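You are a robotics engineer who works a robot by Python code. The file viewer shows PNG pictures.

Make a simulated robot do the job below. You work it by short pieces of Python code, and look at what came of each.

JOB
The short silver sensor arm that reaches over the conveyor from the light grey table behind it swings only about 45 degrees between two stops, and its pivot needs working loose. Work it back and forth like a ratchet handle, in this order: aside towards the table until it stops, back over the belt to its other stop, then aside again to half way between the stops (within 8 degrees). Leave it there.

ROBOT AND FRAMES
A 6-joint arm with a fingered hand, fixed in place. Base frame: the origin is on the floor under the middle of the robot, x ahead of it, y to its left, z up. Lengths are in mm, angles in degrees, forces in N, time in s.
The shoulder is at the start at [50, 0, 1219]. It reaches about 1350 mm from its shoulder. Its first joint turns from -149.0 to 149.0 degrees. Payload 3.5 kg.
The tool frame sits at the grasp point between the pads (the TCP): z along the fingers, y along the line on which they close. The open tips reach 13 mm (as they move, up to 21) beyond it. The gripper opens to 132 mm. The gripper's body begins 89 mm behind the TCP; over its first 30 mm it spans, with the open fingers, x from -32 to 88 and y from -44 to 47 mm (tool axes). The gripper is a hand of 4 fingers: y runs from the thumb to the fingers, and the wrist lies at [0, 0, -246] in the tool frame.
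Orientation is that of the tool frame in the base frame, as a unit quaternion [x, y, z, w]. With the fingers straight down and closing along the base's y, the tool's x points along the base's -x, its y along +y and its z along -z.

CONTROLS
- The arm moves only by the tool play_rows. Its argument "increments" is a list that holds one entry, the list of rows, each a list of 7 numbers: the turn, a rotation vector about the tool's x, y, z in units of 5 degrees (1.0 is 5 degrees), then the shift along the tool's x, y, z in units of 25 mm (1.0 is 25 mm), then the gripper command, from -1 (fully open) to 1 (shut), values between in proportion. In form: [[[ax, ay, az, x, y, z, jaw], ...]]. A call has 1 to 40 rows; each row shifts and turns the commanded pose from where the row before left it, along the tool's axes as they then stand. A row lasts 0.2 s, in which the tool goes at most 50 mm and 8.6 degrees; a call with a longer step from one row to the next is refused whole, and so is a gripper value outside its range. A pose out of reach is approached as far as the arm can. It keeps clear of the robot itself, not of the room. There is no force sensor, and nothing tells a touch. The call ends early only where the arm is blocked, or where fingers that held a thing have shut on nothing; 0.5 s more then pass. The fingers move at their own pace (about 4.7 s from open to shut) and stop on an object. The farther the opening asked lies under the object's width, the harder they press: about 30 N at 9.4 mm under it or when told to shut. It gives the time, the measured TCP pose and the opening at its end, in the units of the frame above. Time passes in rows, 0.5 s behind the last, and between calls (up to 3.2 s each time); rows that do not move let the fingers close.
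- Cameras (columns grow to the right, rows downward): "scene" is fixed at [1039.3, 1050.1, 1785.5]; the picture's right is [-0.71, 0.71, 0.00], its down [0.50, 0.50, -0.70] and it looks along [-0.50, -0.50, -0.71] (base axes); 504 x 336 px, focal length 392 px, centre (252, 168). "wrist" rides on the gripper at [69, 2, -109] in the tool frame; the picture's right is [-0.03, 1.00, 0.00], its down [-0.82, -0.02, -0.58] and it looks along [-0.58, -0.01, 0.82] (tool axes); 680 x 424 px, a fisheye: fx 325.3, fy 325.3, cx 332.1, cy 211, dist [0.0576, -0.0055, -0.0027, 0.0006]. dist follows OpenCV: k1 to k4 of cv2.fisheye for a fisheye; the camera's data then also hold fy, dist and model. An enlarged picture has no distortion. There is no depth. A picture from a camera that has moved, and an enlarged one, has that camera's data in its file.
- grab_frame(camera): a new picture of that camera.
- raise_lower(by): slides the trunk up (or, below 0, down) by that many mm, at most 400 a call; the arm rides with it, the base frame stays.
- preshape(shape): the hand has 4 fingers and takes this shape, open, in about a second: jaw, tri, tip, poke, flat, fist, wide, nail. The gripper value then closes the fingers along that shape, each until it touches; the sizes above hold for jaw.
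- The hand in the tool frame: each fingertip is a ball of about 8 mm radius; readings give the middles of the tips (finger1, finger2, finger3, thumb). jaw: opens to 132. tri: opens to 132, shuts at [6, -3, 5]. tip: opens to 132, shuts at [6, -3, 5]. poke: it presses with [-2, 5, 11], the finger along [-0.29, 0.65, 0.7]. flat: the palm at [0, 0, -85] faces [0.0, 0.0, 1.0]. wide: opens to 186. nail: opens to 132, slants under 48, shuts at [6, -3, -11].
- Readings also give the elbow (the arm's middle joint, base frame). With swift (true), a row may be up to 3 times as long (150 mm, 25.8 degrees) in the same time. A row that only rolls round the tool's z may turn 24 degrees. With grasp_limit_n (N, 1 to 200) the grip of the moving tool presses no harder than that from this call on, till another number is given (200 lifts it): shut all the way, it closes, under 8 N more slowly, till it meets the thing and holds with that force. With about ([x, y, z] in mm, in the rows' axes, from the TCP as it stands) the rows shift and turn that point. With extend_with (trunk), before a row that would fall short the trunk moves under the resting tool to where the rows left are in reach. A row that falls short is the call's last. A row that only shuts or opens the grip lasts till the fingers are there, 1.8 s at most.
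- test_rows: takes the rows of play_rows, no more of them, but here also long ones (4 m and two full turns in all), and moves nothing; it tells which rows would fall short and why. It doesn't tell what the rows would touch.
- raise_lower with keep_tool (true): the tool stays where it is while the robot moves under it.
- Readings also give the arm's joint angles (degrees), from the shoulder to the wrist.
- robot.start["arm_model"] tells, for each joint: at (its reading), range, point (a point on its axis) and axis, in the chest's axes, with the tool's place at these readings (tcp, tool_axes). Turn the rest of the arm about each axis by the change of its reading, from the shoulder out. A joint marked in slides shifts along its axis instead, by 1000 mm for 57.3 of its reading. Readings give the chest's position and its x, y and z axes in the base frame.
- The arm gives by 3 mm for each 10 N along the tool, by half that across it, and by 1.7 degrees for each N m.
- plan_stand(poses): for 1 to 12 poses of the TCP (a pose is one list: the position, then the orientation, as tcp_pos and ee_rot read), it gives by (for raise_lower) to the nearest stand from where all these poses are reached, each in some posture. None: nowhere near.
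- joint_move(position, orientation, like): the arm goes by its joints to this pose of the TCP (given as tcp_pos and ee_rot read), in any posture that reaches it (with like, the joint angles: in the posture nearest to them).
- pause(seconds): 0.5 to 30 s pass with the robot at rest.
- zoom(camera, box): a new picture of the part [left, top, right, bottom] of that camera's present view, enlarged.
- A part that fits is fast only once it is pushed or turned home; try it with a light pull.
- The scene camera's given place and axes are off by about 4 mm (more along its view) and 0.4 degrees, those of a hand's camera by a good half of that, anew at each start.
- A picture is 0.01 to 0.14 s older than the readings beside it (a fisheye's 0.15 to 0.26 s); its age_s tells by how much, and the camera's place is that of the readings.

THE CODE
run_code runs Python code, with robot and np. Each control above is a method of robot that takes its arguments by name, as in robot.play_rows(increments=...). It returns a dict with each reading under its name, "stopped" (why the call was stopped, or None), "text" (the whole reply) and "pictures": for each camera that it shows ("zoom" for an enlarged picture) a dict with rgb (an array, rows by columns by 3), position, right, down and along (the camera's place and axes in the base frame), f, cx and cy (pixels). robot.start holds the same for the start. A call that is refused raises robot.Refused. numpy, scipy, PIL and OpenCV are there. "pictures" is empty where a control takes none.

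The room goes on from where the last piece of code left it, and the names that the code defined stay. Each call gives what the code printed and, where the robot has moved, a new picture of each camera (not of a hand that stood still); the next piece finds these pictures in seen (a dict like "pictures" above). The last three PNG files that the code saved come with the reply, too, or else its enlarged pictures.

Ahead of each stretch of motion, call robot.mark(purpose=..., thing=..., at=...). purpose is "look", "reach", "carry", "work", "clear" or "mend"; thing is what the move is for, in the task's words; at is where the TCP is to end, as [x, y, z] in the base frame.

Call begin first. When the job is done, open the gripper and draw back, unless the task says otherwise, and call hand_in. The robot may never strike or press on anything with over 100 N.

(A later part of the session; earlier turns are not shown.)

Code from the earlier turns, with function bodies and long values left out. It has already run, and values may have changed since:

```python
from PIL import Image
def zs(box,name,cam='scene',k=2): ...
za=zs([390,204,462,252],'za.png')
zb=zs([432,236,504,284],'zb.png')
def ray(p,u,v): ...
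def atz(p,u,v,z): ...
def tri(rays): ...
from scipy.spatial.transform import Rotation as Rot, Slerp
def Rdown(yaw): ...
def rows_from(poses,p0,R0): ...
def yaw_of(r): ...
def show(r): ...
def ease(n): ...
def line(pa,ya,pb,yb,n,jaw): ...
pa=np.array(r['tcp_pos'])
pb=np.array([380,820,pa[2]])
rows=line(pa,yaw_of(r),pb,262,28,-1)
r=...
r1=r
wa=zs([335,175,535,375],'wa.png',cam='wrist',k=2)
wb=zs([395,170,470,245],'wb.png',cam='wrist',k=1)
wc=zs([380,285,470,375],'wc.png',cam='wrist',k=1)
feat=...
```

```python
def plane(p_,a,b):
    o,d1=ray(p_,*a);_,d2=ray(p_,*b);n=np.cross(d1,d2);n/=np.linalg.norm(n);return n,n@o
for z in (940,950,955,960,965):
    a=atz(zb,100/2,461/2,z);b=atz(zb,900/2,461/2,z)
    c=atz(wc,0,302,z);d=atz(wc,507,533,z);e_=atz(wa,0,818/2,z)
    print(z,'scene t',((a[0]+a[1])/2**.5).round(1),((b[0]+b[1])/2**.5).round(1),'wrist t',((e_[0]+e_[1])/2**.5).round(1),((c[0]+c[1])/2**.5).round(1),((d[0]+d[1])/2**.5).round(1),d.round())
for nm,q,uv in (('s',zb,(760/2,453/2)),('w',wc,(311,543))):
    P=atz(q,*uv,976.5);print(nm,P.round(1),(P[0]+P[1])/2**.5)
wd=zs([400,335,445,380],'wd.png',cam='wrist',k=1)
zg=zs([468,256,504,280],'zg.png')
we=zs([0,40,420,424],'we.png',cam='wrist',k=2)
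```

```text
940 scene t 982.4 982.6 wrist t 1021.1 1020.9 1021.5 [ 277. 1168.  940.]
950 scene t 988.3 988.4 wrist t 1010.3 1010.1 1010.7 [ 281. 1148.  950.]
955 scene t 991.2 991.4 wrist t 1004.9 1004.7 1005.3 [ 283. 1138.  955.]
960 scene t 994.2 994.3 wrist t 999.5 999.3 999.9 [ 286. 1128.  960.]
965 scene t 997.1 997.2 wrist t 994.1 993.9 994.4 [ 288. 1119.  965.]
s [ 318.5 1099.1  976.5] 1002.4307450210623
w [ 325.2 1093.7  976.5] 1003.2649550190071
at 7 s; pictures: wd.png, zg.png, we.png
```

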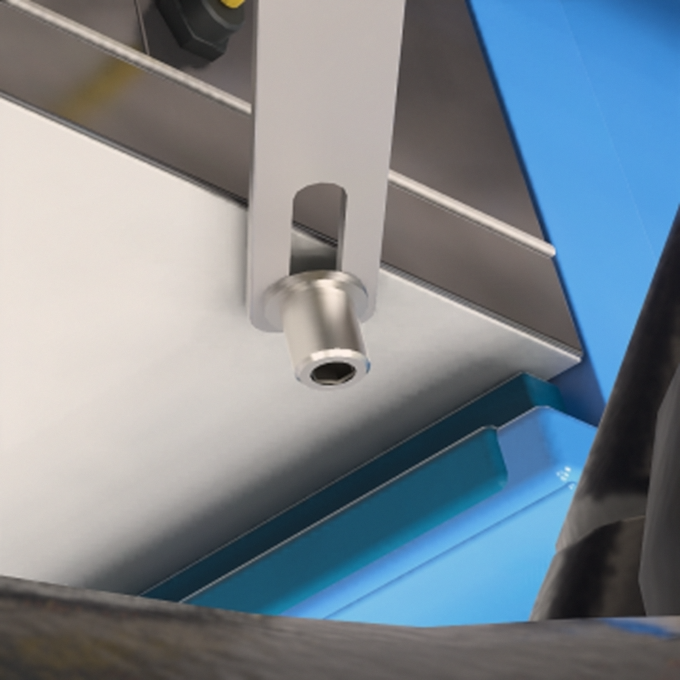

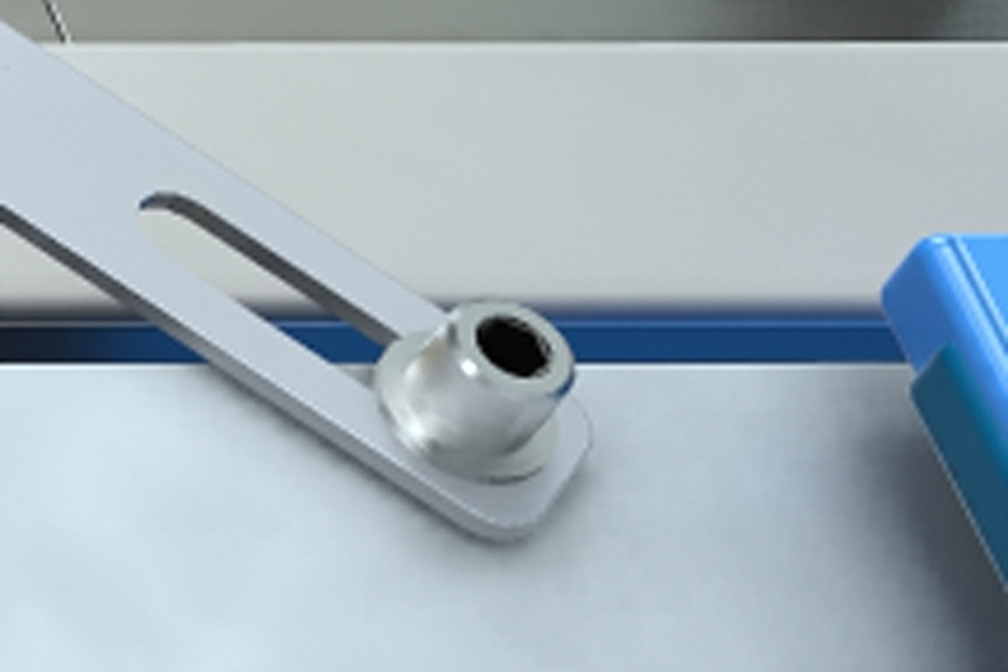

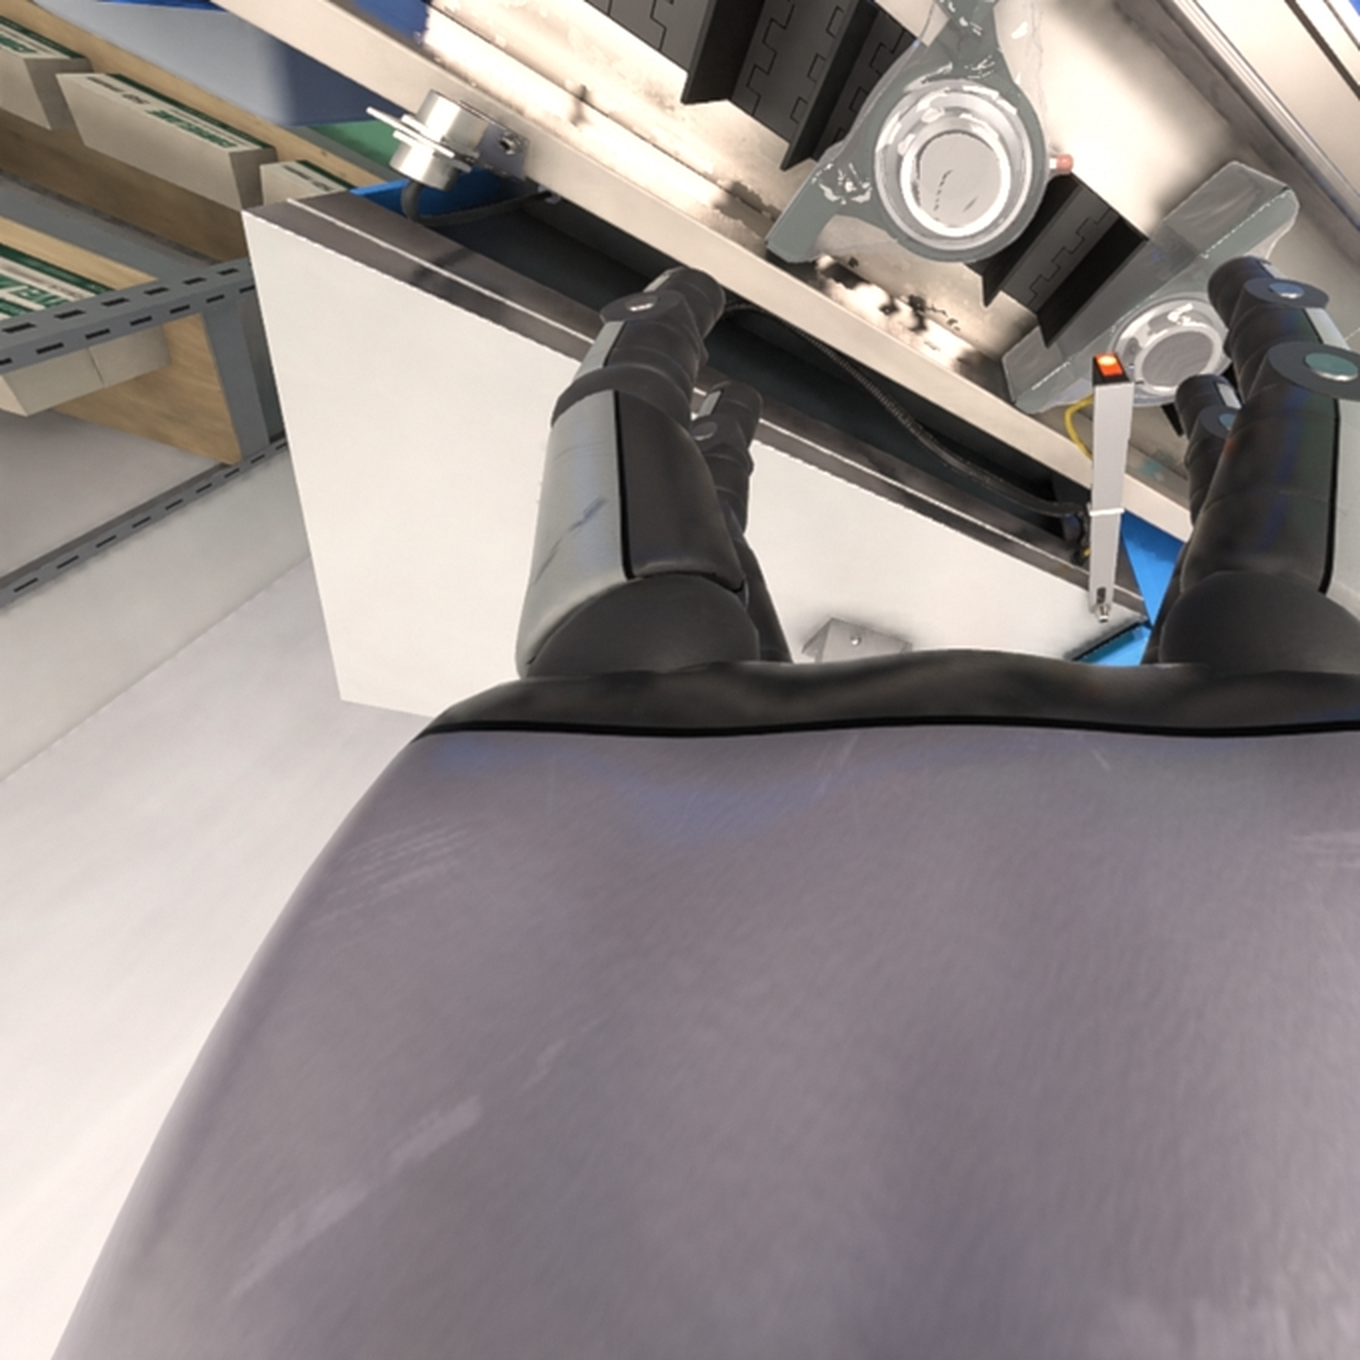

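```python
robot.mark(purpose='reach',thing='silver sensor arm',at=[320,931,964])
pa=np.array(r['tcp_pos']);pb=np.array([320,931,pa[2]])
JO=1-2*54/132
rows=line(pa,yaw_of(r),pb,268.3,12,JO)
r=robot.play_rows(increments=[rows]);show(r);print(r['fingertips']);r2=r
xa=zs([232,30,432,330],'xa.png',cam='wrist',k=2)
print({k:v for k,v in xa.items() if k!='rgb'})
```

```text
t 9.9 tcp [319.9, 931.6, 1042.9] yaw 268.05 zaxis [ 0.0027 -0.0057 -1.    ] w 53.3 stop None J [-73.9, 0.0, 12.3, 15.8, -0.1, -90.3, -104.2]
[[17.8, 33.9, 5.2], [-18.0, 34.6, 4.6], [-18.3, -35.1, 5.0], [17.6, -35.9, 5.0]]
{'position': array([ 314.8,  861.5, 1152.3]), 'right': array([-0.9983,  0.0582, -0.0018]), 'down': array([0.0466, 0.8171, 0.5746]), 'along': array([ 0.0349,  0.5735, -0.8184]), 'f': 667.2, 'cx': 340.0, 'cy': 419.0, 'age_s': 0.212}
at 10 s; pictures: scene, wrist, xa.png
```

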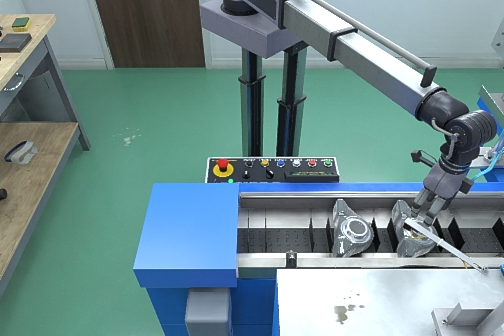

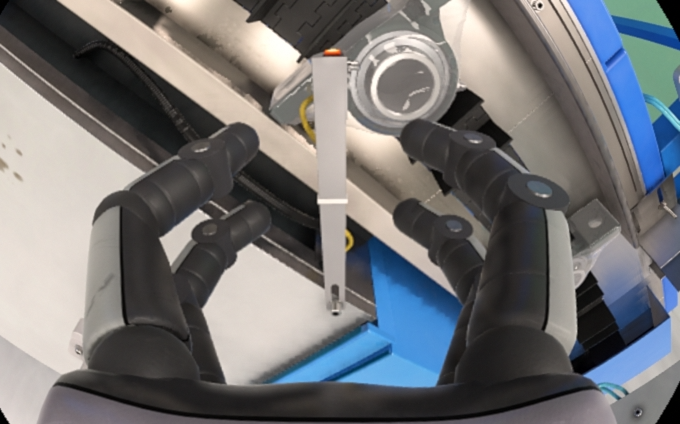

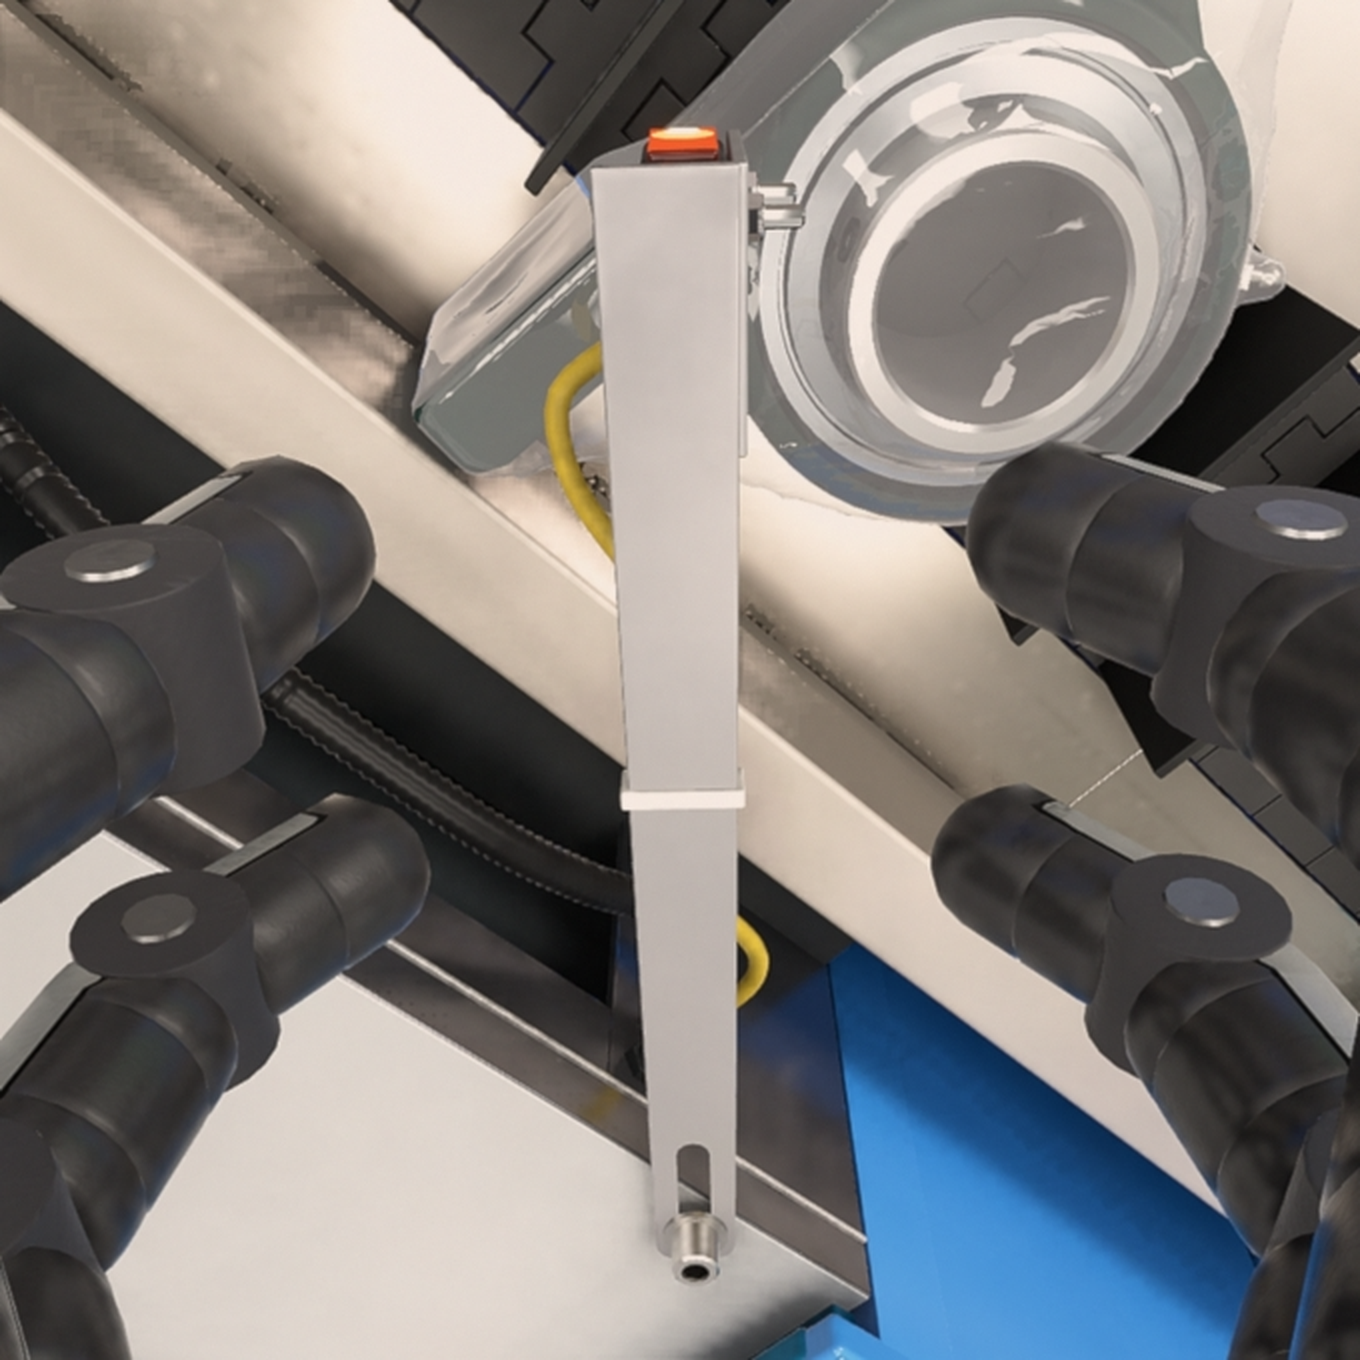

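```python
f2={'tipA':(xa,593/2,169/2),'tipB':(xa,746/2,165/2),'bolt':(xa,695.5/2,1271/2),'slot':(xa,692/2,1143/2),'tieA':(xa,622/2,802/2),'tieB':(xa,745/2,800/2)}
for k,v in f2.items():
    P,e=tri([ray(*feat[k][1]),ray(*v)]);P2,e2=tri([ray(*feat[k][0]),ray(*v)]);P3,e3=tri([ray(*a) for a in feat[k]]+[ray(*v)])
    print(k,'ww',P.round(1),e,'sw',P2.round(1),e2,'all',P3.round(1),e3)
def proj(p_,P):
    d=np.array(P)-p_['position'];z=d@p_['along'];return np.array([p_['cx']+p_['f']*(d@p_['right'])/z,p_['cy']+p_['f']*(d@p_['down'])/z])
from PIL import ImageDraw
def tips(r): return np.array(r['tcp_pos'])+Rot.from_quat(r['ee_rot']).apply(np.array(r['fingertips']))
def overlay(p_,pts,name,k=2,rad=8):
    im=Image.fromarray(p_['rgb']);im=im.resize((im.width*k,im.height*k),Image.LANCZOS);d=ImageDraw.Draw(im)
    for P in pts:
        u,v=proj(p_,P)*k;s=rad*p_['f']*k/((P-p_['position'])@p_['along']);d.ellipse([u-s,v-s,u+s,v+s],outline=(255,0,0))
    im.save(name)
zh=robot.zoom(camera='scene',box=[384,192,456,240])['pictures']['zoom']
overlay(zh,tips(r),'o1.png');overlay(xa,tips(r),'o2.png')
for z in (958,962,965,968):
    print(z,[np.linalg.norm(atz(xa,a/2,v/2,z)-atz(xa,b/2,v/2,z)).round(2) for a,b,v in ((622,738,700),(646,737,1080))])
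print(r['chest position'],r1['chest position'])
```

```text
tipA ww [328.1 888.8 964.3] [0.3, 0.3] sw [326.4 891.1 969.2] [3.2, 3.2] all [326.7 890.3 966.2] [4.8, 2.8, 2.2]
tipB ww [308.7 889.5 964.8] [0.4, 0.4] sw [307.4 891.5 969.3] [3.1, 3.1] all [307.4 891.  966.2] [4.5, 2.6, 2.1]
bolt ww [ 325.2 1095.3  975.9] [0.4, 0.4] sw [ 323.5 1097.4  977.8] [3.2, 3.2] all [ 323.7 1097.4  976.5] [4.2, 2.0, 2.3]
slot ww [ 324.5 1068.4  965.2] [0.3, 0.3] sw [ 322.4 1069.8  968. ] [3.7, 3.7] all [ 322.8 1069.8  966.4] [4.9, 2.4, 2.6]
tieA ww [332.  984.2 965.9] [0.0, 0.0] sw [330.  985.8 968.7] [3.4, 3.4] all [330.5 985.6 967. ] [4.6, 2.3, 2.4]
tieB ww [311.4 985.1 965.7] [0.0, 0.0] sw [309.5 986.7 968.3] [3.4, 3.4] all [309.9 986.6 966.6] [4.5, 2.2, 2.4]
958 [np.float64(19.24), np.float64(18.55)]
962 [np.float64(18.85), np.float64(18.17)]
965 [np.float64(18.55), np.float64(17.88)]
968 [np.float64(18.25), np.float64(17.6)]
[-0.6, -0.7, 1288.9] [-0.6, -0.7, 1288.9]
at 10 s; pictures: o1.png, o2.png
```

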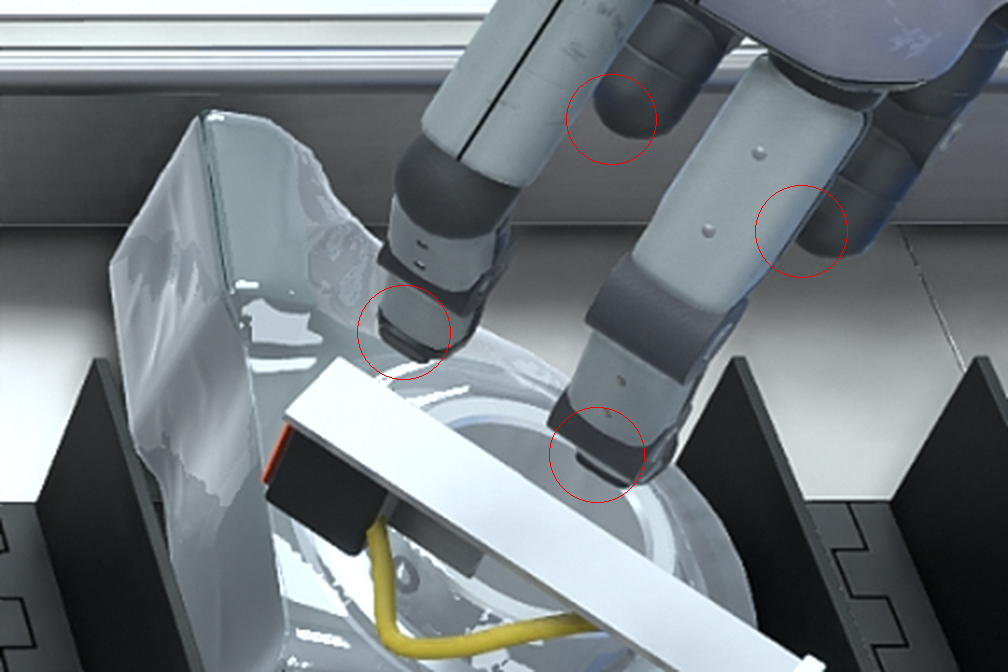

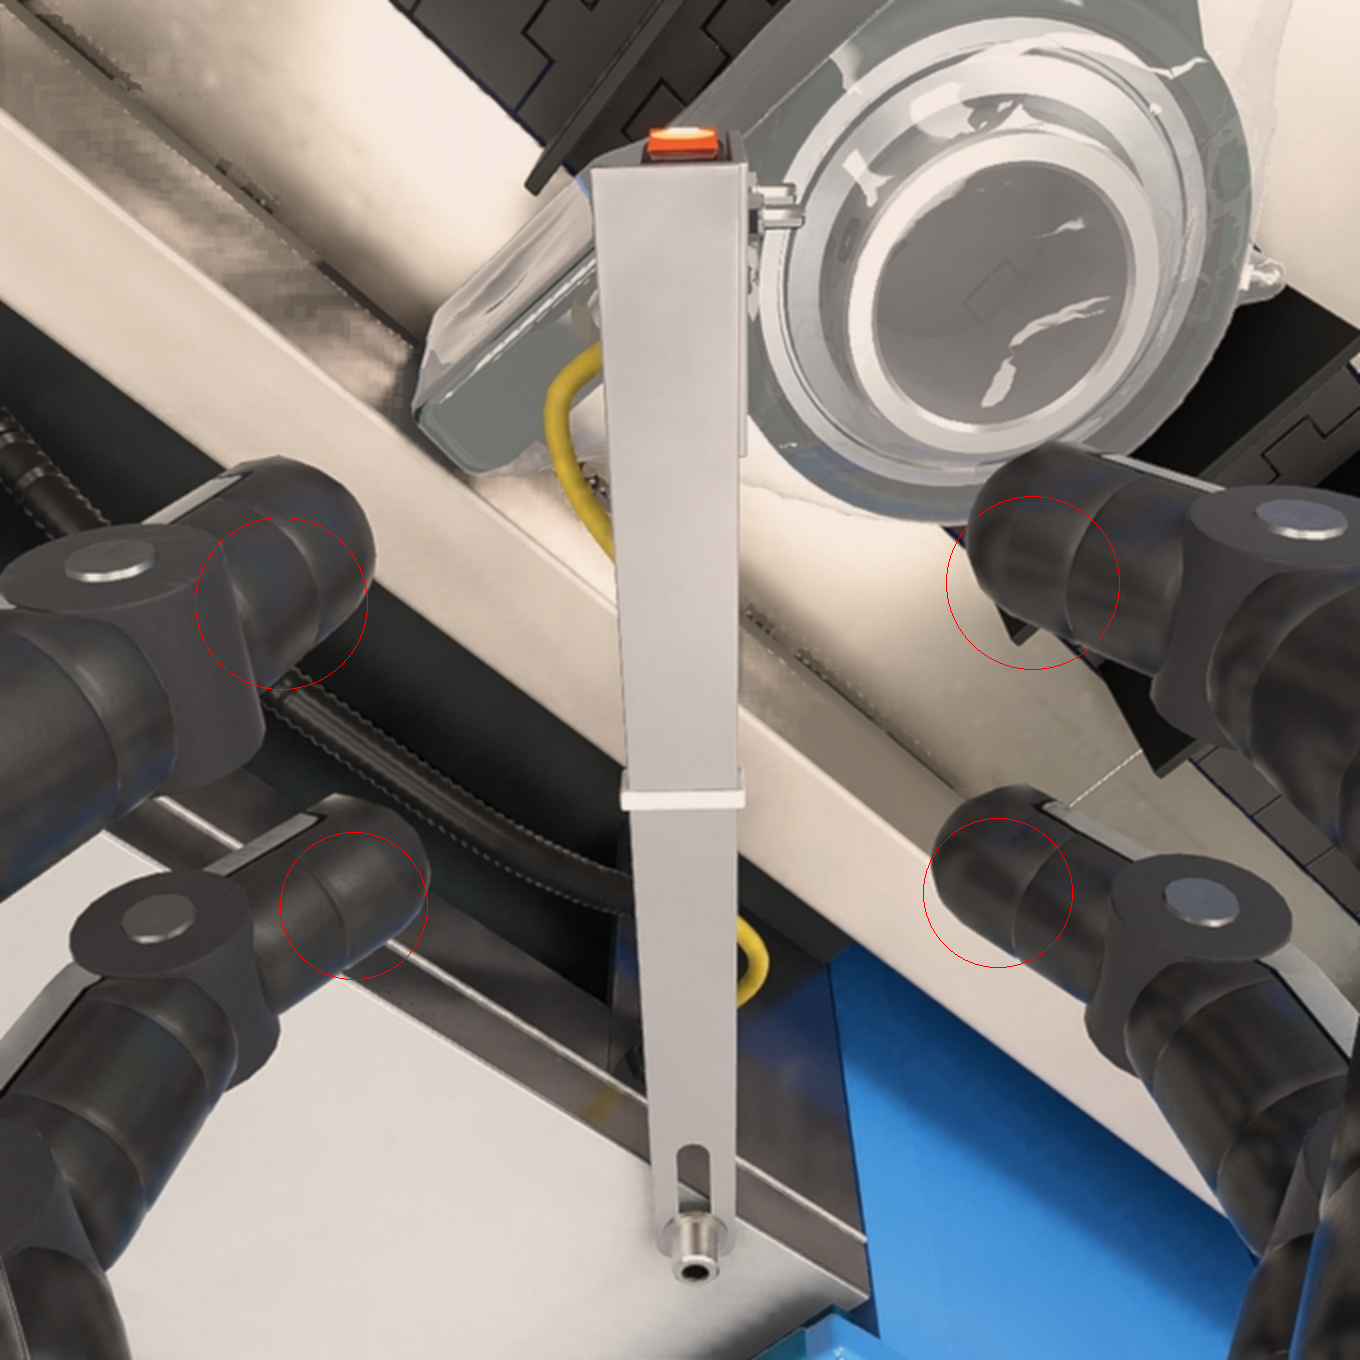

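```python
robot.mark(purpose='reach',thing='silver sensor arm',at=[320,931,970])
r=robot.raise_lower(by=-73);show(r);print(r['fingertips'],r['chest position']);r3=r
ya=zs([212,10,452,400],'ya.png',cam='wrist',k=2)
zi=robot.zoom(camera='scene',box=[384,200,456,248])['pictures']['zoom']
overlay(zi,tips(r),'o1.png')
```

```text
t 11.3 tcp [320.5, 931.5, 970.7] yaw 268.05 zaxis [ 0.0027 -0.0057 -1.    ] w 53.3 stop None J [-73.9, 0.0, 12.3, 15.9, -0.1, -90.3, -104.2]
[[17.8, 33.9, 5.2], [-18.0, 34.6, 4.6], [-18.3, -35.1, 5.0], [17.6, -35.9, 5.0]] [0.9, 0.1, 1216.5]
at 11 s; pictures: scene, wrist, ya.png, o1.png
```

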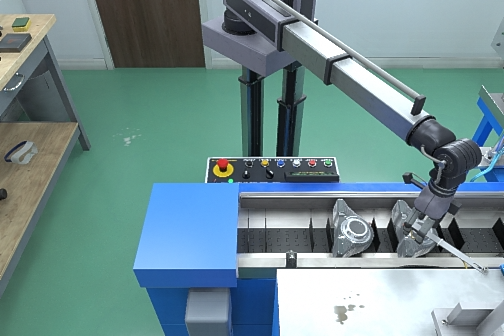

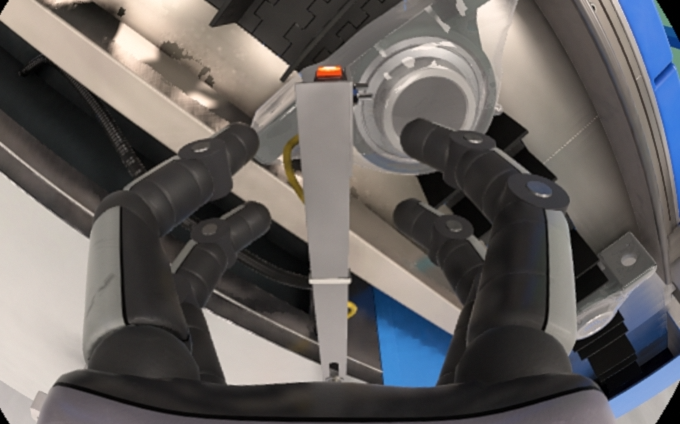

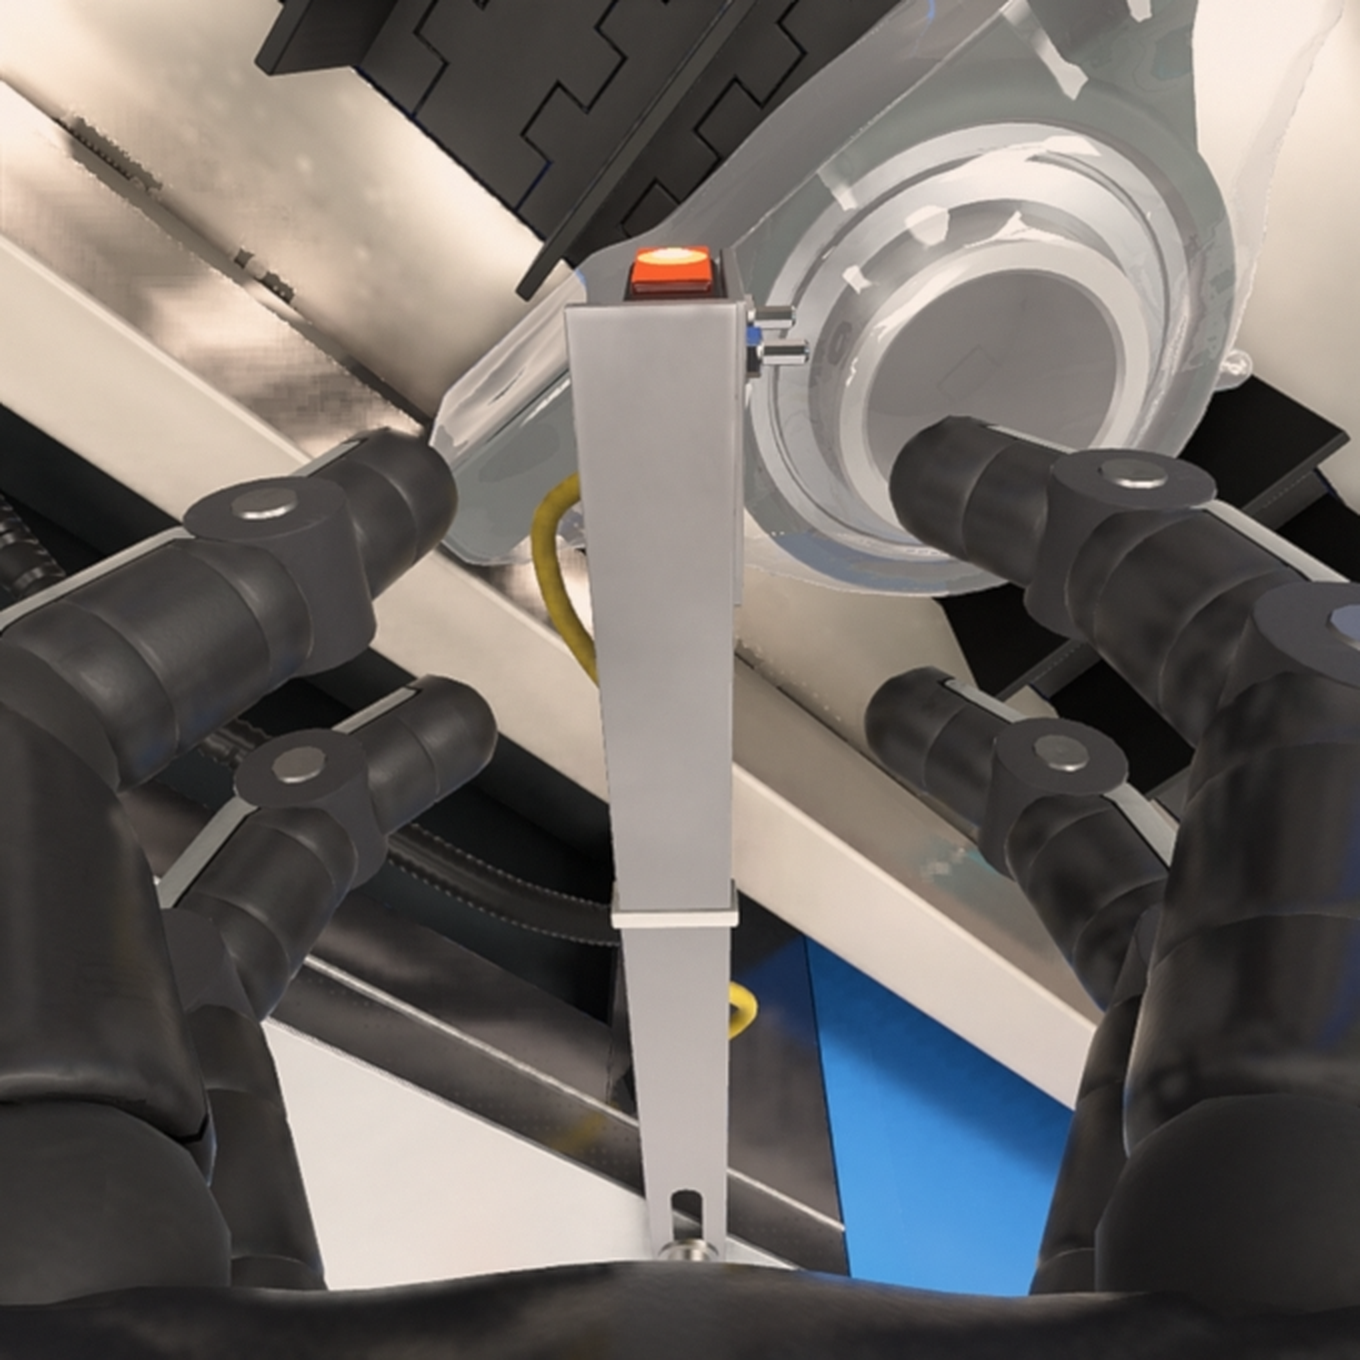

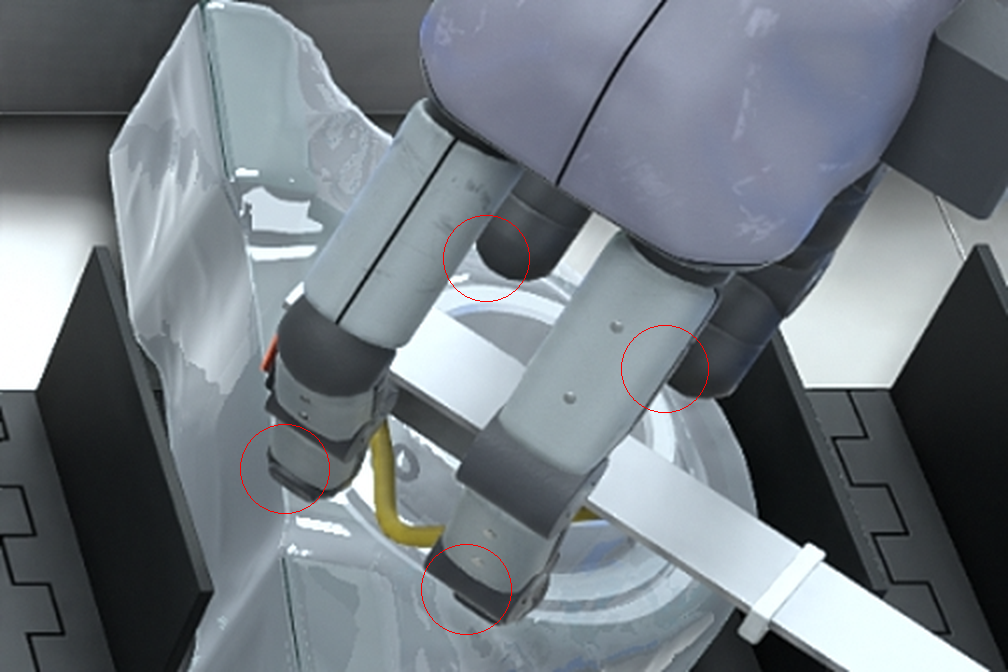

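```python
f3={'tipA':(ya,566/2,309/2),'tipB':(ya,744/2,304/2),'slot':(ya,686/2,1189/2),'tieA':(ya,612/2,921/2),'tieB':(ya,738/2,919/2)}
for k,v in f3.items():
    P,e=tri([ray(*feat[k][1]),ray(*f2[k]),ray(*v)]);P2,e2=tri([ray(*feat[k][0]),ray(*v)])
    print(k,'www',P.round(1),e,'sw',P2.round(1),e2)
print(tri([ray(ya,955/2,487/2),ray(zi,520/2,238/2)]),tri([ray(ya,920/2,724/2),ray(zi,700/2,356/2)]))
print(tips(r).round(1))
```

```text
tipA www [328.7 888.1 965.7] [0.1, 1.1, 1.1] sw [327.7 890.6 970. ] [4.0, 4.0]
tipB www [309.3 888.8 965.7] [0.2, 0.9, 0.9] sw [308.5 891.1 969.6] [3.9, 3.9]
slot www [ 325.2 1065.   967.9] [1.0, 0.8, 1.1] sw [ 323.7 1070.3  968.7] [4.0, 4.0]
tieA www [332.7 982.5 967.9] [0.6, 0.9, 1.2] sw [331.5 986.  969.1] [3.9, 3.9]
tieB www [312.1 984.  967.1] [0.5, 0.7, 1.1] sw [310.7 987.1 968.4] [3.8, 3.8]
(array([281.81137384, 914.53087374, 966.00608263]), [4.1, 4.1]) (array([282.44613963, 951.78691208, 964.27682277]), [4.0, 4.0])
[[286.  914.8 965.5]
 [286.5 950.6 965.9]
 [356.2 948.6 965.7]
 [355.8 912.7 965.9]]
at 11 s; pictures: none, as the robot has not moved
```

```python
robot.mark(purpose='reach',thing='silver sensor arm',at=[322,931,970])
r=robot.play_rows(increments=[[[0,0,0,0,-1.7/25,0,1],[0,0,0,0,0,0,1]]+[[0,0,0,0,0,0,1]]*5],grasp_limit_n=25);show(r);print(r['fingertips']);r4=r
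yb=zs([212,10,452,400],'yb.png',cam='wrist',k=2)
```

```text
t 13.2 tcp [321.8, 932.2, 968.6] yaw 268.05 zaxis [ 0.0027 -0.0057 -1.    ] w 14.9 stop None J [-73.8, 0.0, 12.3, 15.9, -0.1, -90.3, -104.3]
[[17.5, 16.1, 4.9], [-17.7, 14.9, 4.6], [-17.9, -14.2, 4.5], [18.6, -14.2, 4.5]]
at 13 s; pictures: scene, wrist, yb.png
```

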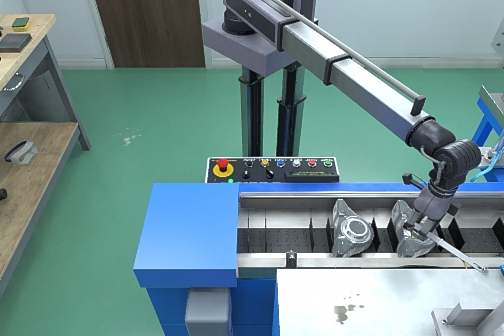

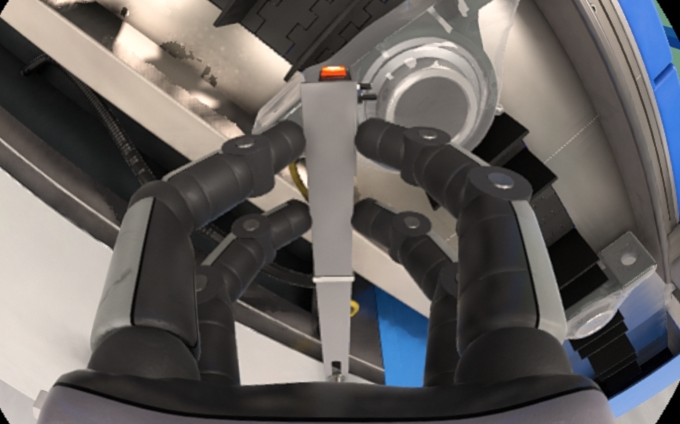

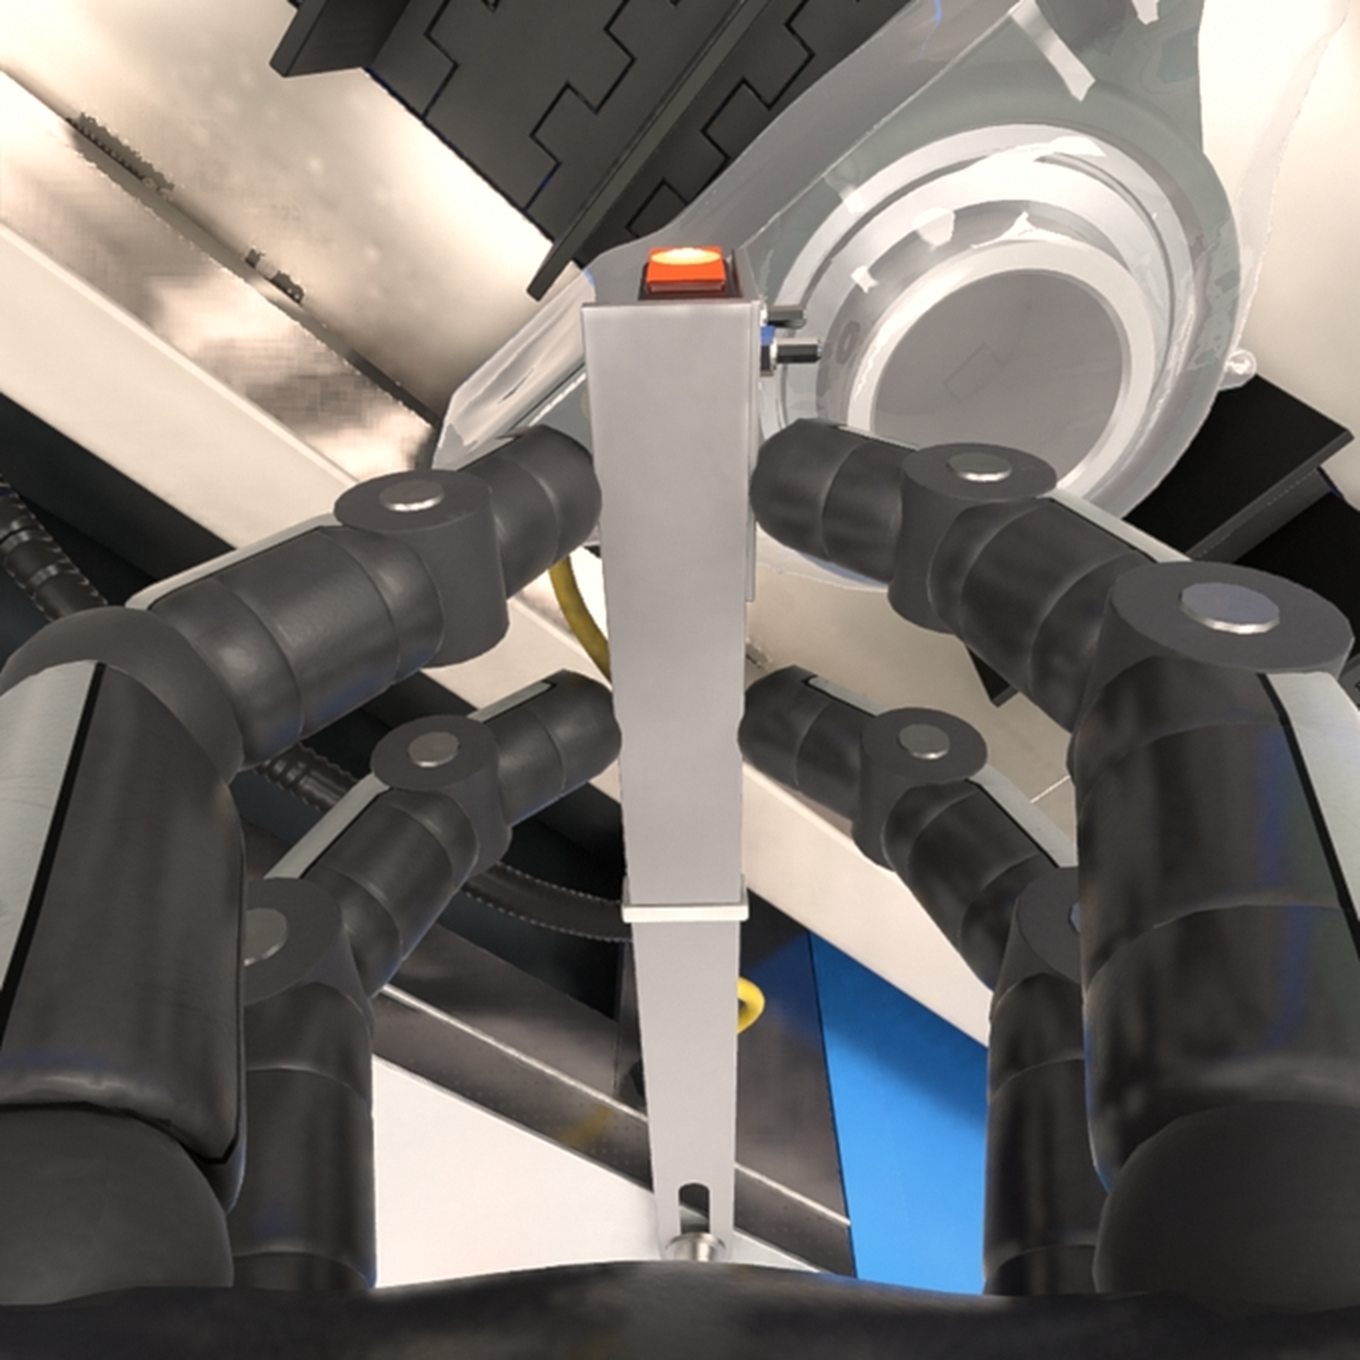

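```python
import cv2
from scipy.ndimage import map_coordinates
PS=np.array([318.5,1099.1,965.5])
def samp(p_,g,P):
    d=P-p_['position'];z=d@p_['along'];u=p_['cx']+p_['f']*(d@p_['right'])/z;v=p_['cy']+p_['f']*(d@p_['down'])/z
    return map_coordinates(g,[v-.5,u-.5],order=1,mode='nearest')
def bar_angle(guess,span=8,save=None):
    q=robot.zoom(camera='scene',box=[420,228,504,284])['pictures']['zoom'];g=q['rgb'].astype(float)
    rr=np.arange(35,104,1.0);ths=np.arange(guess-span,guess+span,0.05);S=[]
    for th in ths:
        a=np.array([np.cos(np.radians(th)),np.sin(np.radians(th)),0]);n=np.array([-a[1],a[0],0]);C=PS+rr[:,None]*a;s=[]
        for o in (-9.3,9.3):
            dd=np.stack([samp(q,g[...,c],C+n*(o+.45))-samp(q,g[...,c],C+n*(o-.45)) for c in range(3)],1)
            s.append(np.sqrt(np.linalg.norm(dd,axis=1)).mean())
        S.append(s)
    S=np.array(S);th=ths[S.sum(1).argmax()]
    if save:
        im=Image.fromarray(q['rgb']).resize((1008,672),Image.LANCZOS);d=ImageDraw.Draw(im)
        a=np.array([np.cos(np.radians(th)),np.sin(np.radians(th)),0]);n=np.array([-a[1],a[0],0])
        for o in (-9.3,9.3):d.line([*(proj(q,PS+n*o)*2),*(proj(q,PS+n*o+a*206)*2)],fill=(255,0,0))
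        im.save(save)
    return round(float(th),2),ths[S.argmax(0)].round(2),S.max(0).round(1)
print(bar_angle(268,save='b.png'));print(bar_angle(270))
RP=165.5
def arc_rows(d,n): return [[0,0,-d/n/5,0,0,0,1]]*n
print(robot.test_rows(increments=[arc_rows(44,22)],about=[-RP,0,0])['text'])
print(robot.test_rows(increments=[arc_rows(-30,15)],about=[-RP,0,0])['text'])
```

```text
(267.95, array([268.2, 267.7]), array([13.8, 13.5]))
(267.95, array([268.2, 267.7]), array([13.8, 13.5]))
every row is in reach
fingertips at the last pose, as now bent (base frame): [[438.0, 951.0, 965.0], [415.0, 979.0, 965.0], [436.0, 998.0, 966.0], [460.0, 971.0, 965.0]]
every row is in reach
fingertips at the last pose, as now bent (base frame): [[216.0, 950.0, 965.0], [236.0, 980.0, 965.0], [261.0, 965.0, 966.0], [242.0, 934.0, 965.0]]
at 13 s; pictures: scene, wrist, b.png
```

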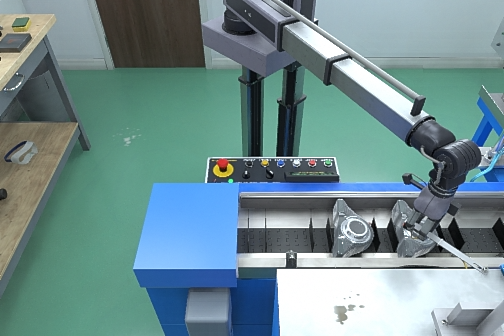

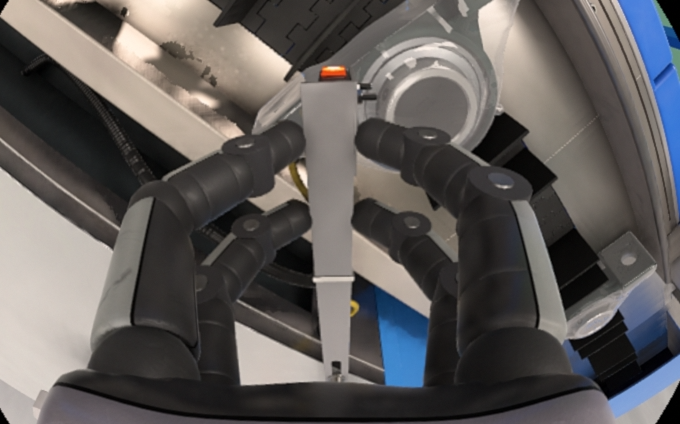

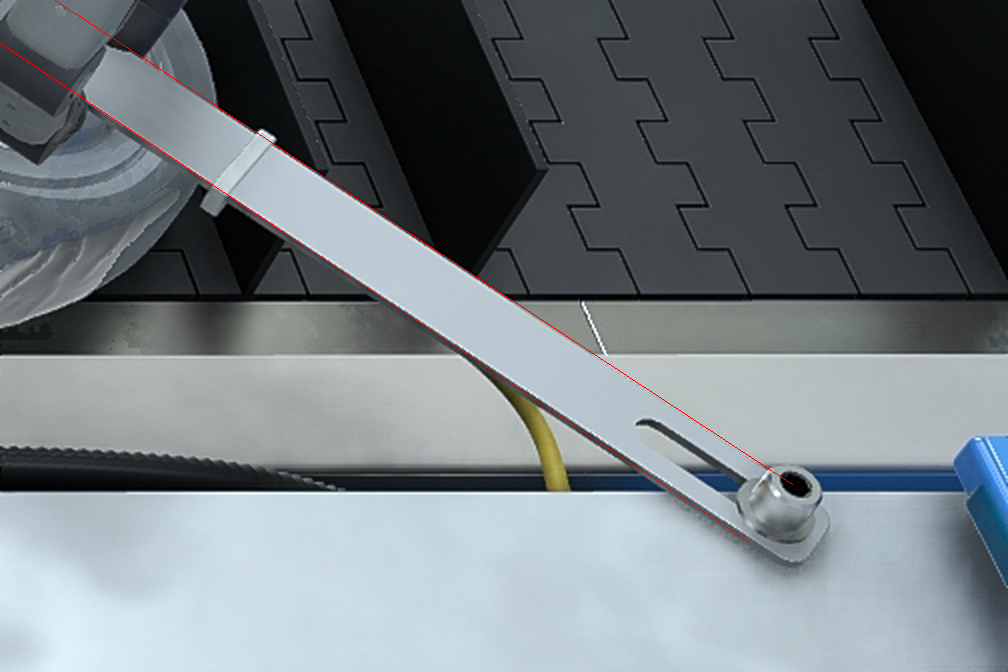

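```python
A0=267.95;cmd=A0;ang=A0;log=[]
PV=np.array([326.8,1097.3])
def tcp_at(a): return [float(PV[0]+RP*np.cos(np.radians(a))),float(PV[1]+RP*np.sin(np.radians(a))),970]
def step(d,n=None):
    global cmd,ang,r
    n=n or max(1,int(np.ceil(abs(d)/2)))
    r=robot.play_rows(increments=[arc_rows(d,n)],about=[-RP,0,0]);cmd+=d
    m=bar_angle(cmd,span=7);adv=m[0]-ang;ang=m[0]
    v=np.array(r['tcp_pos'][:2])-PV
    print(f"t {r['t']} cmd {cmd:.1f} bar {ang:.2f} {m[1]} lag {cmd-ang:.2f} yaw {yaw_of(r):.1f} tcpang {np.degrees(np.arctan2(v[1],v[0]))%360:.1f} rad {np.linalg.norm(v):.1f} z {r['tcp_pos'][2]} w {r['grip_width']} tipsy {[f[1] for f in r['fingertips']]} {r['stopped']}")
    log.append((cmd,ang,r));return adv
robot.mark(purpose='work',thing='silver sensor arm: aside towards the table to its stop',at=tcp_at(300))
for i,d in enumerate([3,3,3,3,3,3,2,2,2,2,2,2]):
    adv=step(d)
    if r['stopped'] or adv<d-(1.8 if i==0 else 0.8) or r['grip_width']<10: break
print(bar_angle(cmd,save='b.png'))
```

```text
t 14.0 cmd 270.9 bar 270.30 [270.55 270.05] lag 0.65 yaw 271.1 tcpang 271.1 rad 165.3 z 969.3 w 14.3 tipsy [16.1, 14.1, -12.5, -13.4] None
t 14.7 cmd 273.9 bar 272.85 [273.1 272.6] lag 1.10 yaw 274.1 tcpang 273.6 rad 163.7 z 968.6 w 14.3 tipsy [16.1, 14.1, -12.5, -13.4] None
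t 15.4 cmd 276.9 bar 276.00 [276.3  275.75] lag 0.95 yaw 277.2 tcpang 276.5 rad 164.8 z 968.0 w 14.3 tipsy [16.1, 14.1, -12.5, -13.4] None
t 16.4 cmd 279.9 bar 279.20 [279.45 278.95] lag 0.75 yaw 280.3 tcpang 280.0 rad 165.2 z 968.6 w 14.3 tipsy [16.1, 14.1, -12.5, -13.4] None
t 17.2 cmd 282.9 bar 282.25 [282.55 282.  ] lag 0.70 yaw 283.2 tcpang 282.6 rad 165.3 z 970.2 w 14.3 tipsy [16.1, 14.1, -12.5, -13.4] None
t 18.0 cmd 285.9 bar 285.05 [285.35 284.8 ] lag 0.90 yaw 286.3 tcpang 285.2 rad 164.6 z 969.8 w 14.3 tipsy [16.1, 14.1, -12.5, -13.4] None
t 18.5 cmd 287.9 bar 287.05 [287.3 286.8] lag 0.90 yaw 288.1 tcpang 287.5 rad 164.2 z 970.6 w 14.3 tipsy [16.1, 14.1, -12.5, -13.4] None
t 19.1 cmd 289.9 bar 289.25 [289.5 289. ] lag 0.70 yaw 290.3 tcpang 289.5 rad 164.3 z 970.3 w 14.3 tipsy [16.1, 14.1, -12.5, -13.4] None
t 19.6 cmd 291.9 bar 291.30 [291.6  291.05] lag 0.65 yaw 292.2 tcpang 292.0 rad 165.5 z 969.1 w 14.2 tipsy [16.1, 14.1, -12.5, -13.4] None
t 20.3 cmd 293.9 bar 293.25 [293.65 293.05] lag 0.70 yaw 294.3 tcpang 293.8 rad 165.5 z 968.9 w 14.2 tipsy [16.1, 14.1, -12.5, -13.4] None
t 20.7 cmd 295.9 bar 295.30 [295.8  295.15] lag 0.65 yaw 296.1 tcpang 296.2 rad 164.7 z 969.9 w 14.2 tipsy [16.1, 14.1, -12.5, -13.4] None
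t 21.3 cmd 297.9 bar 297.45 [298.   297.35] lag 0.50 yaw 298.2 tcpang 297.9 rad 163.4 z 969.3 w 14.0 tipsy [16.1, 14.1, -12.5, -12.4] None
(297.4, array([298.  , 297.35]), array([ 5.7, 13.2]))
at 21 s; pictures: scene, wrist, b.png
```

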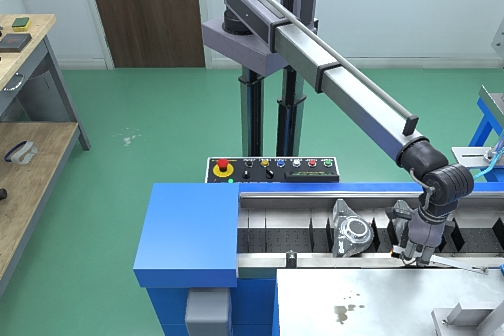

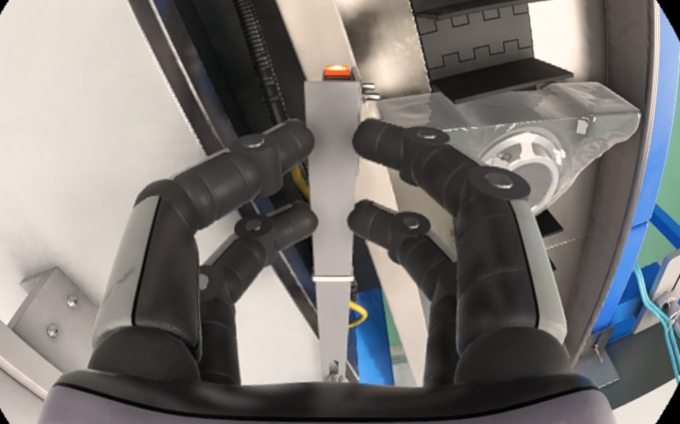

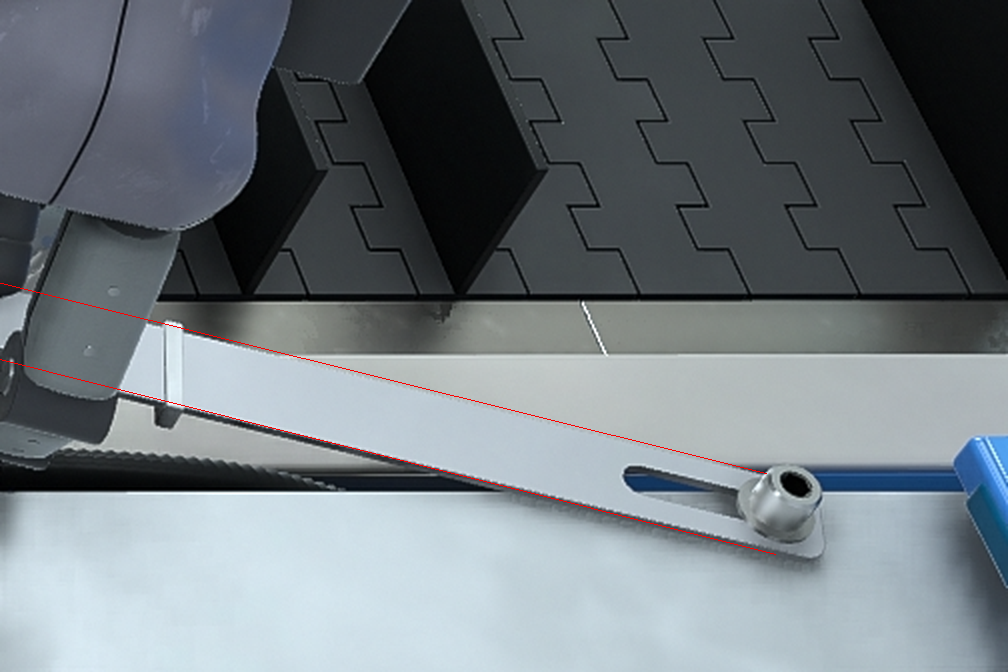

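```python
yc=zs([212,10,452,400],'yc.png',cam='wrist',k=2)
zj=zs([380,232,452,280],'zj.png')
show(r);print(r['fingertips']);T=tips(r);print(T.round(1),((T[:,0]+T[:,1])/2**.5).round(1))
```

```text
t 21.3 tcp [403.3, 952.9, 969.3] yaw 298.25 zaxis [-0.0014 -0.0062 -1.    ] w 14.0 stop None J [-69.6, 0.0, 13.7, 17.1, 0.0, -90.4, -138.6]
[[17.5, 16.1, 4.9], [-18.6, 14.1, 4.9], [-17.8, -12.5, 4.1], [17.1, -12.4, 5.6]]
[[397.4 929.8 964.6]
 [382.1 962.6 964.4]
 [405.9 974.5 965.1]
 [422.3 943.7 963.7]] [938.5 950.8 976.1 965.9]
at 21 s; pictures: yc.png, zj.png
```

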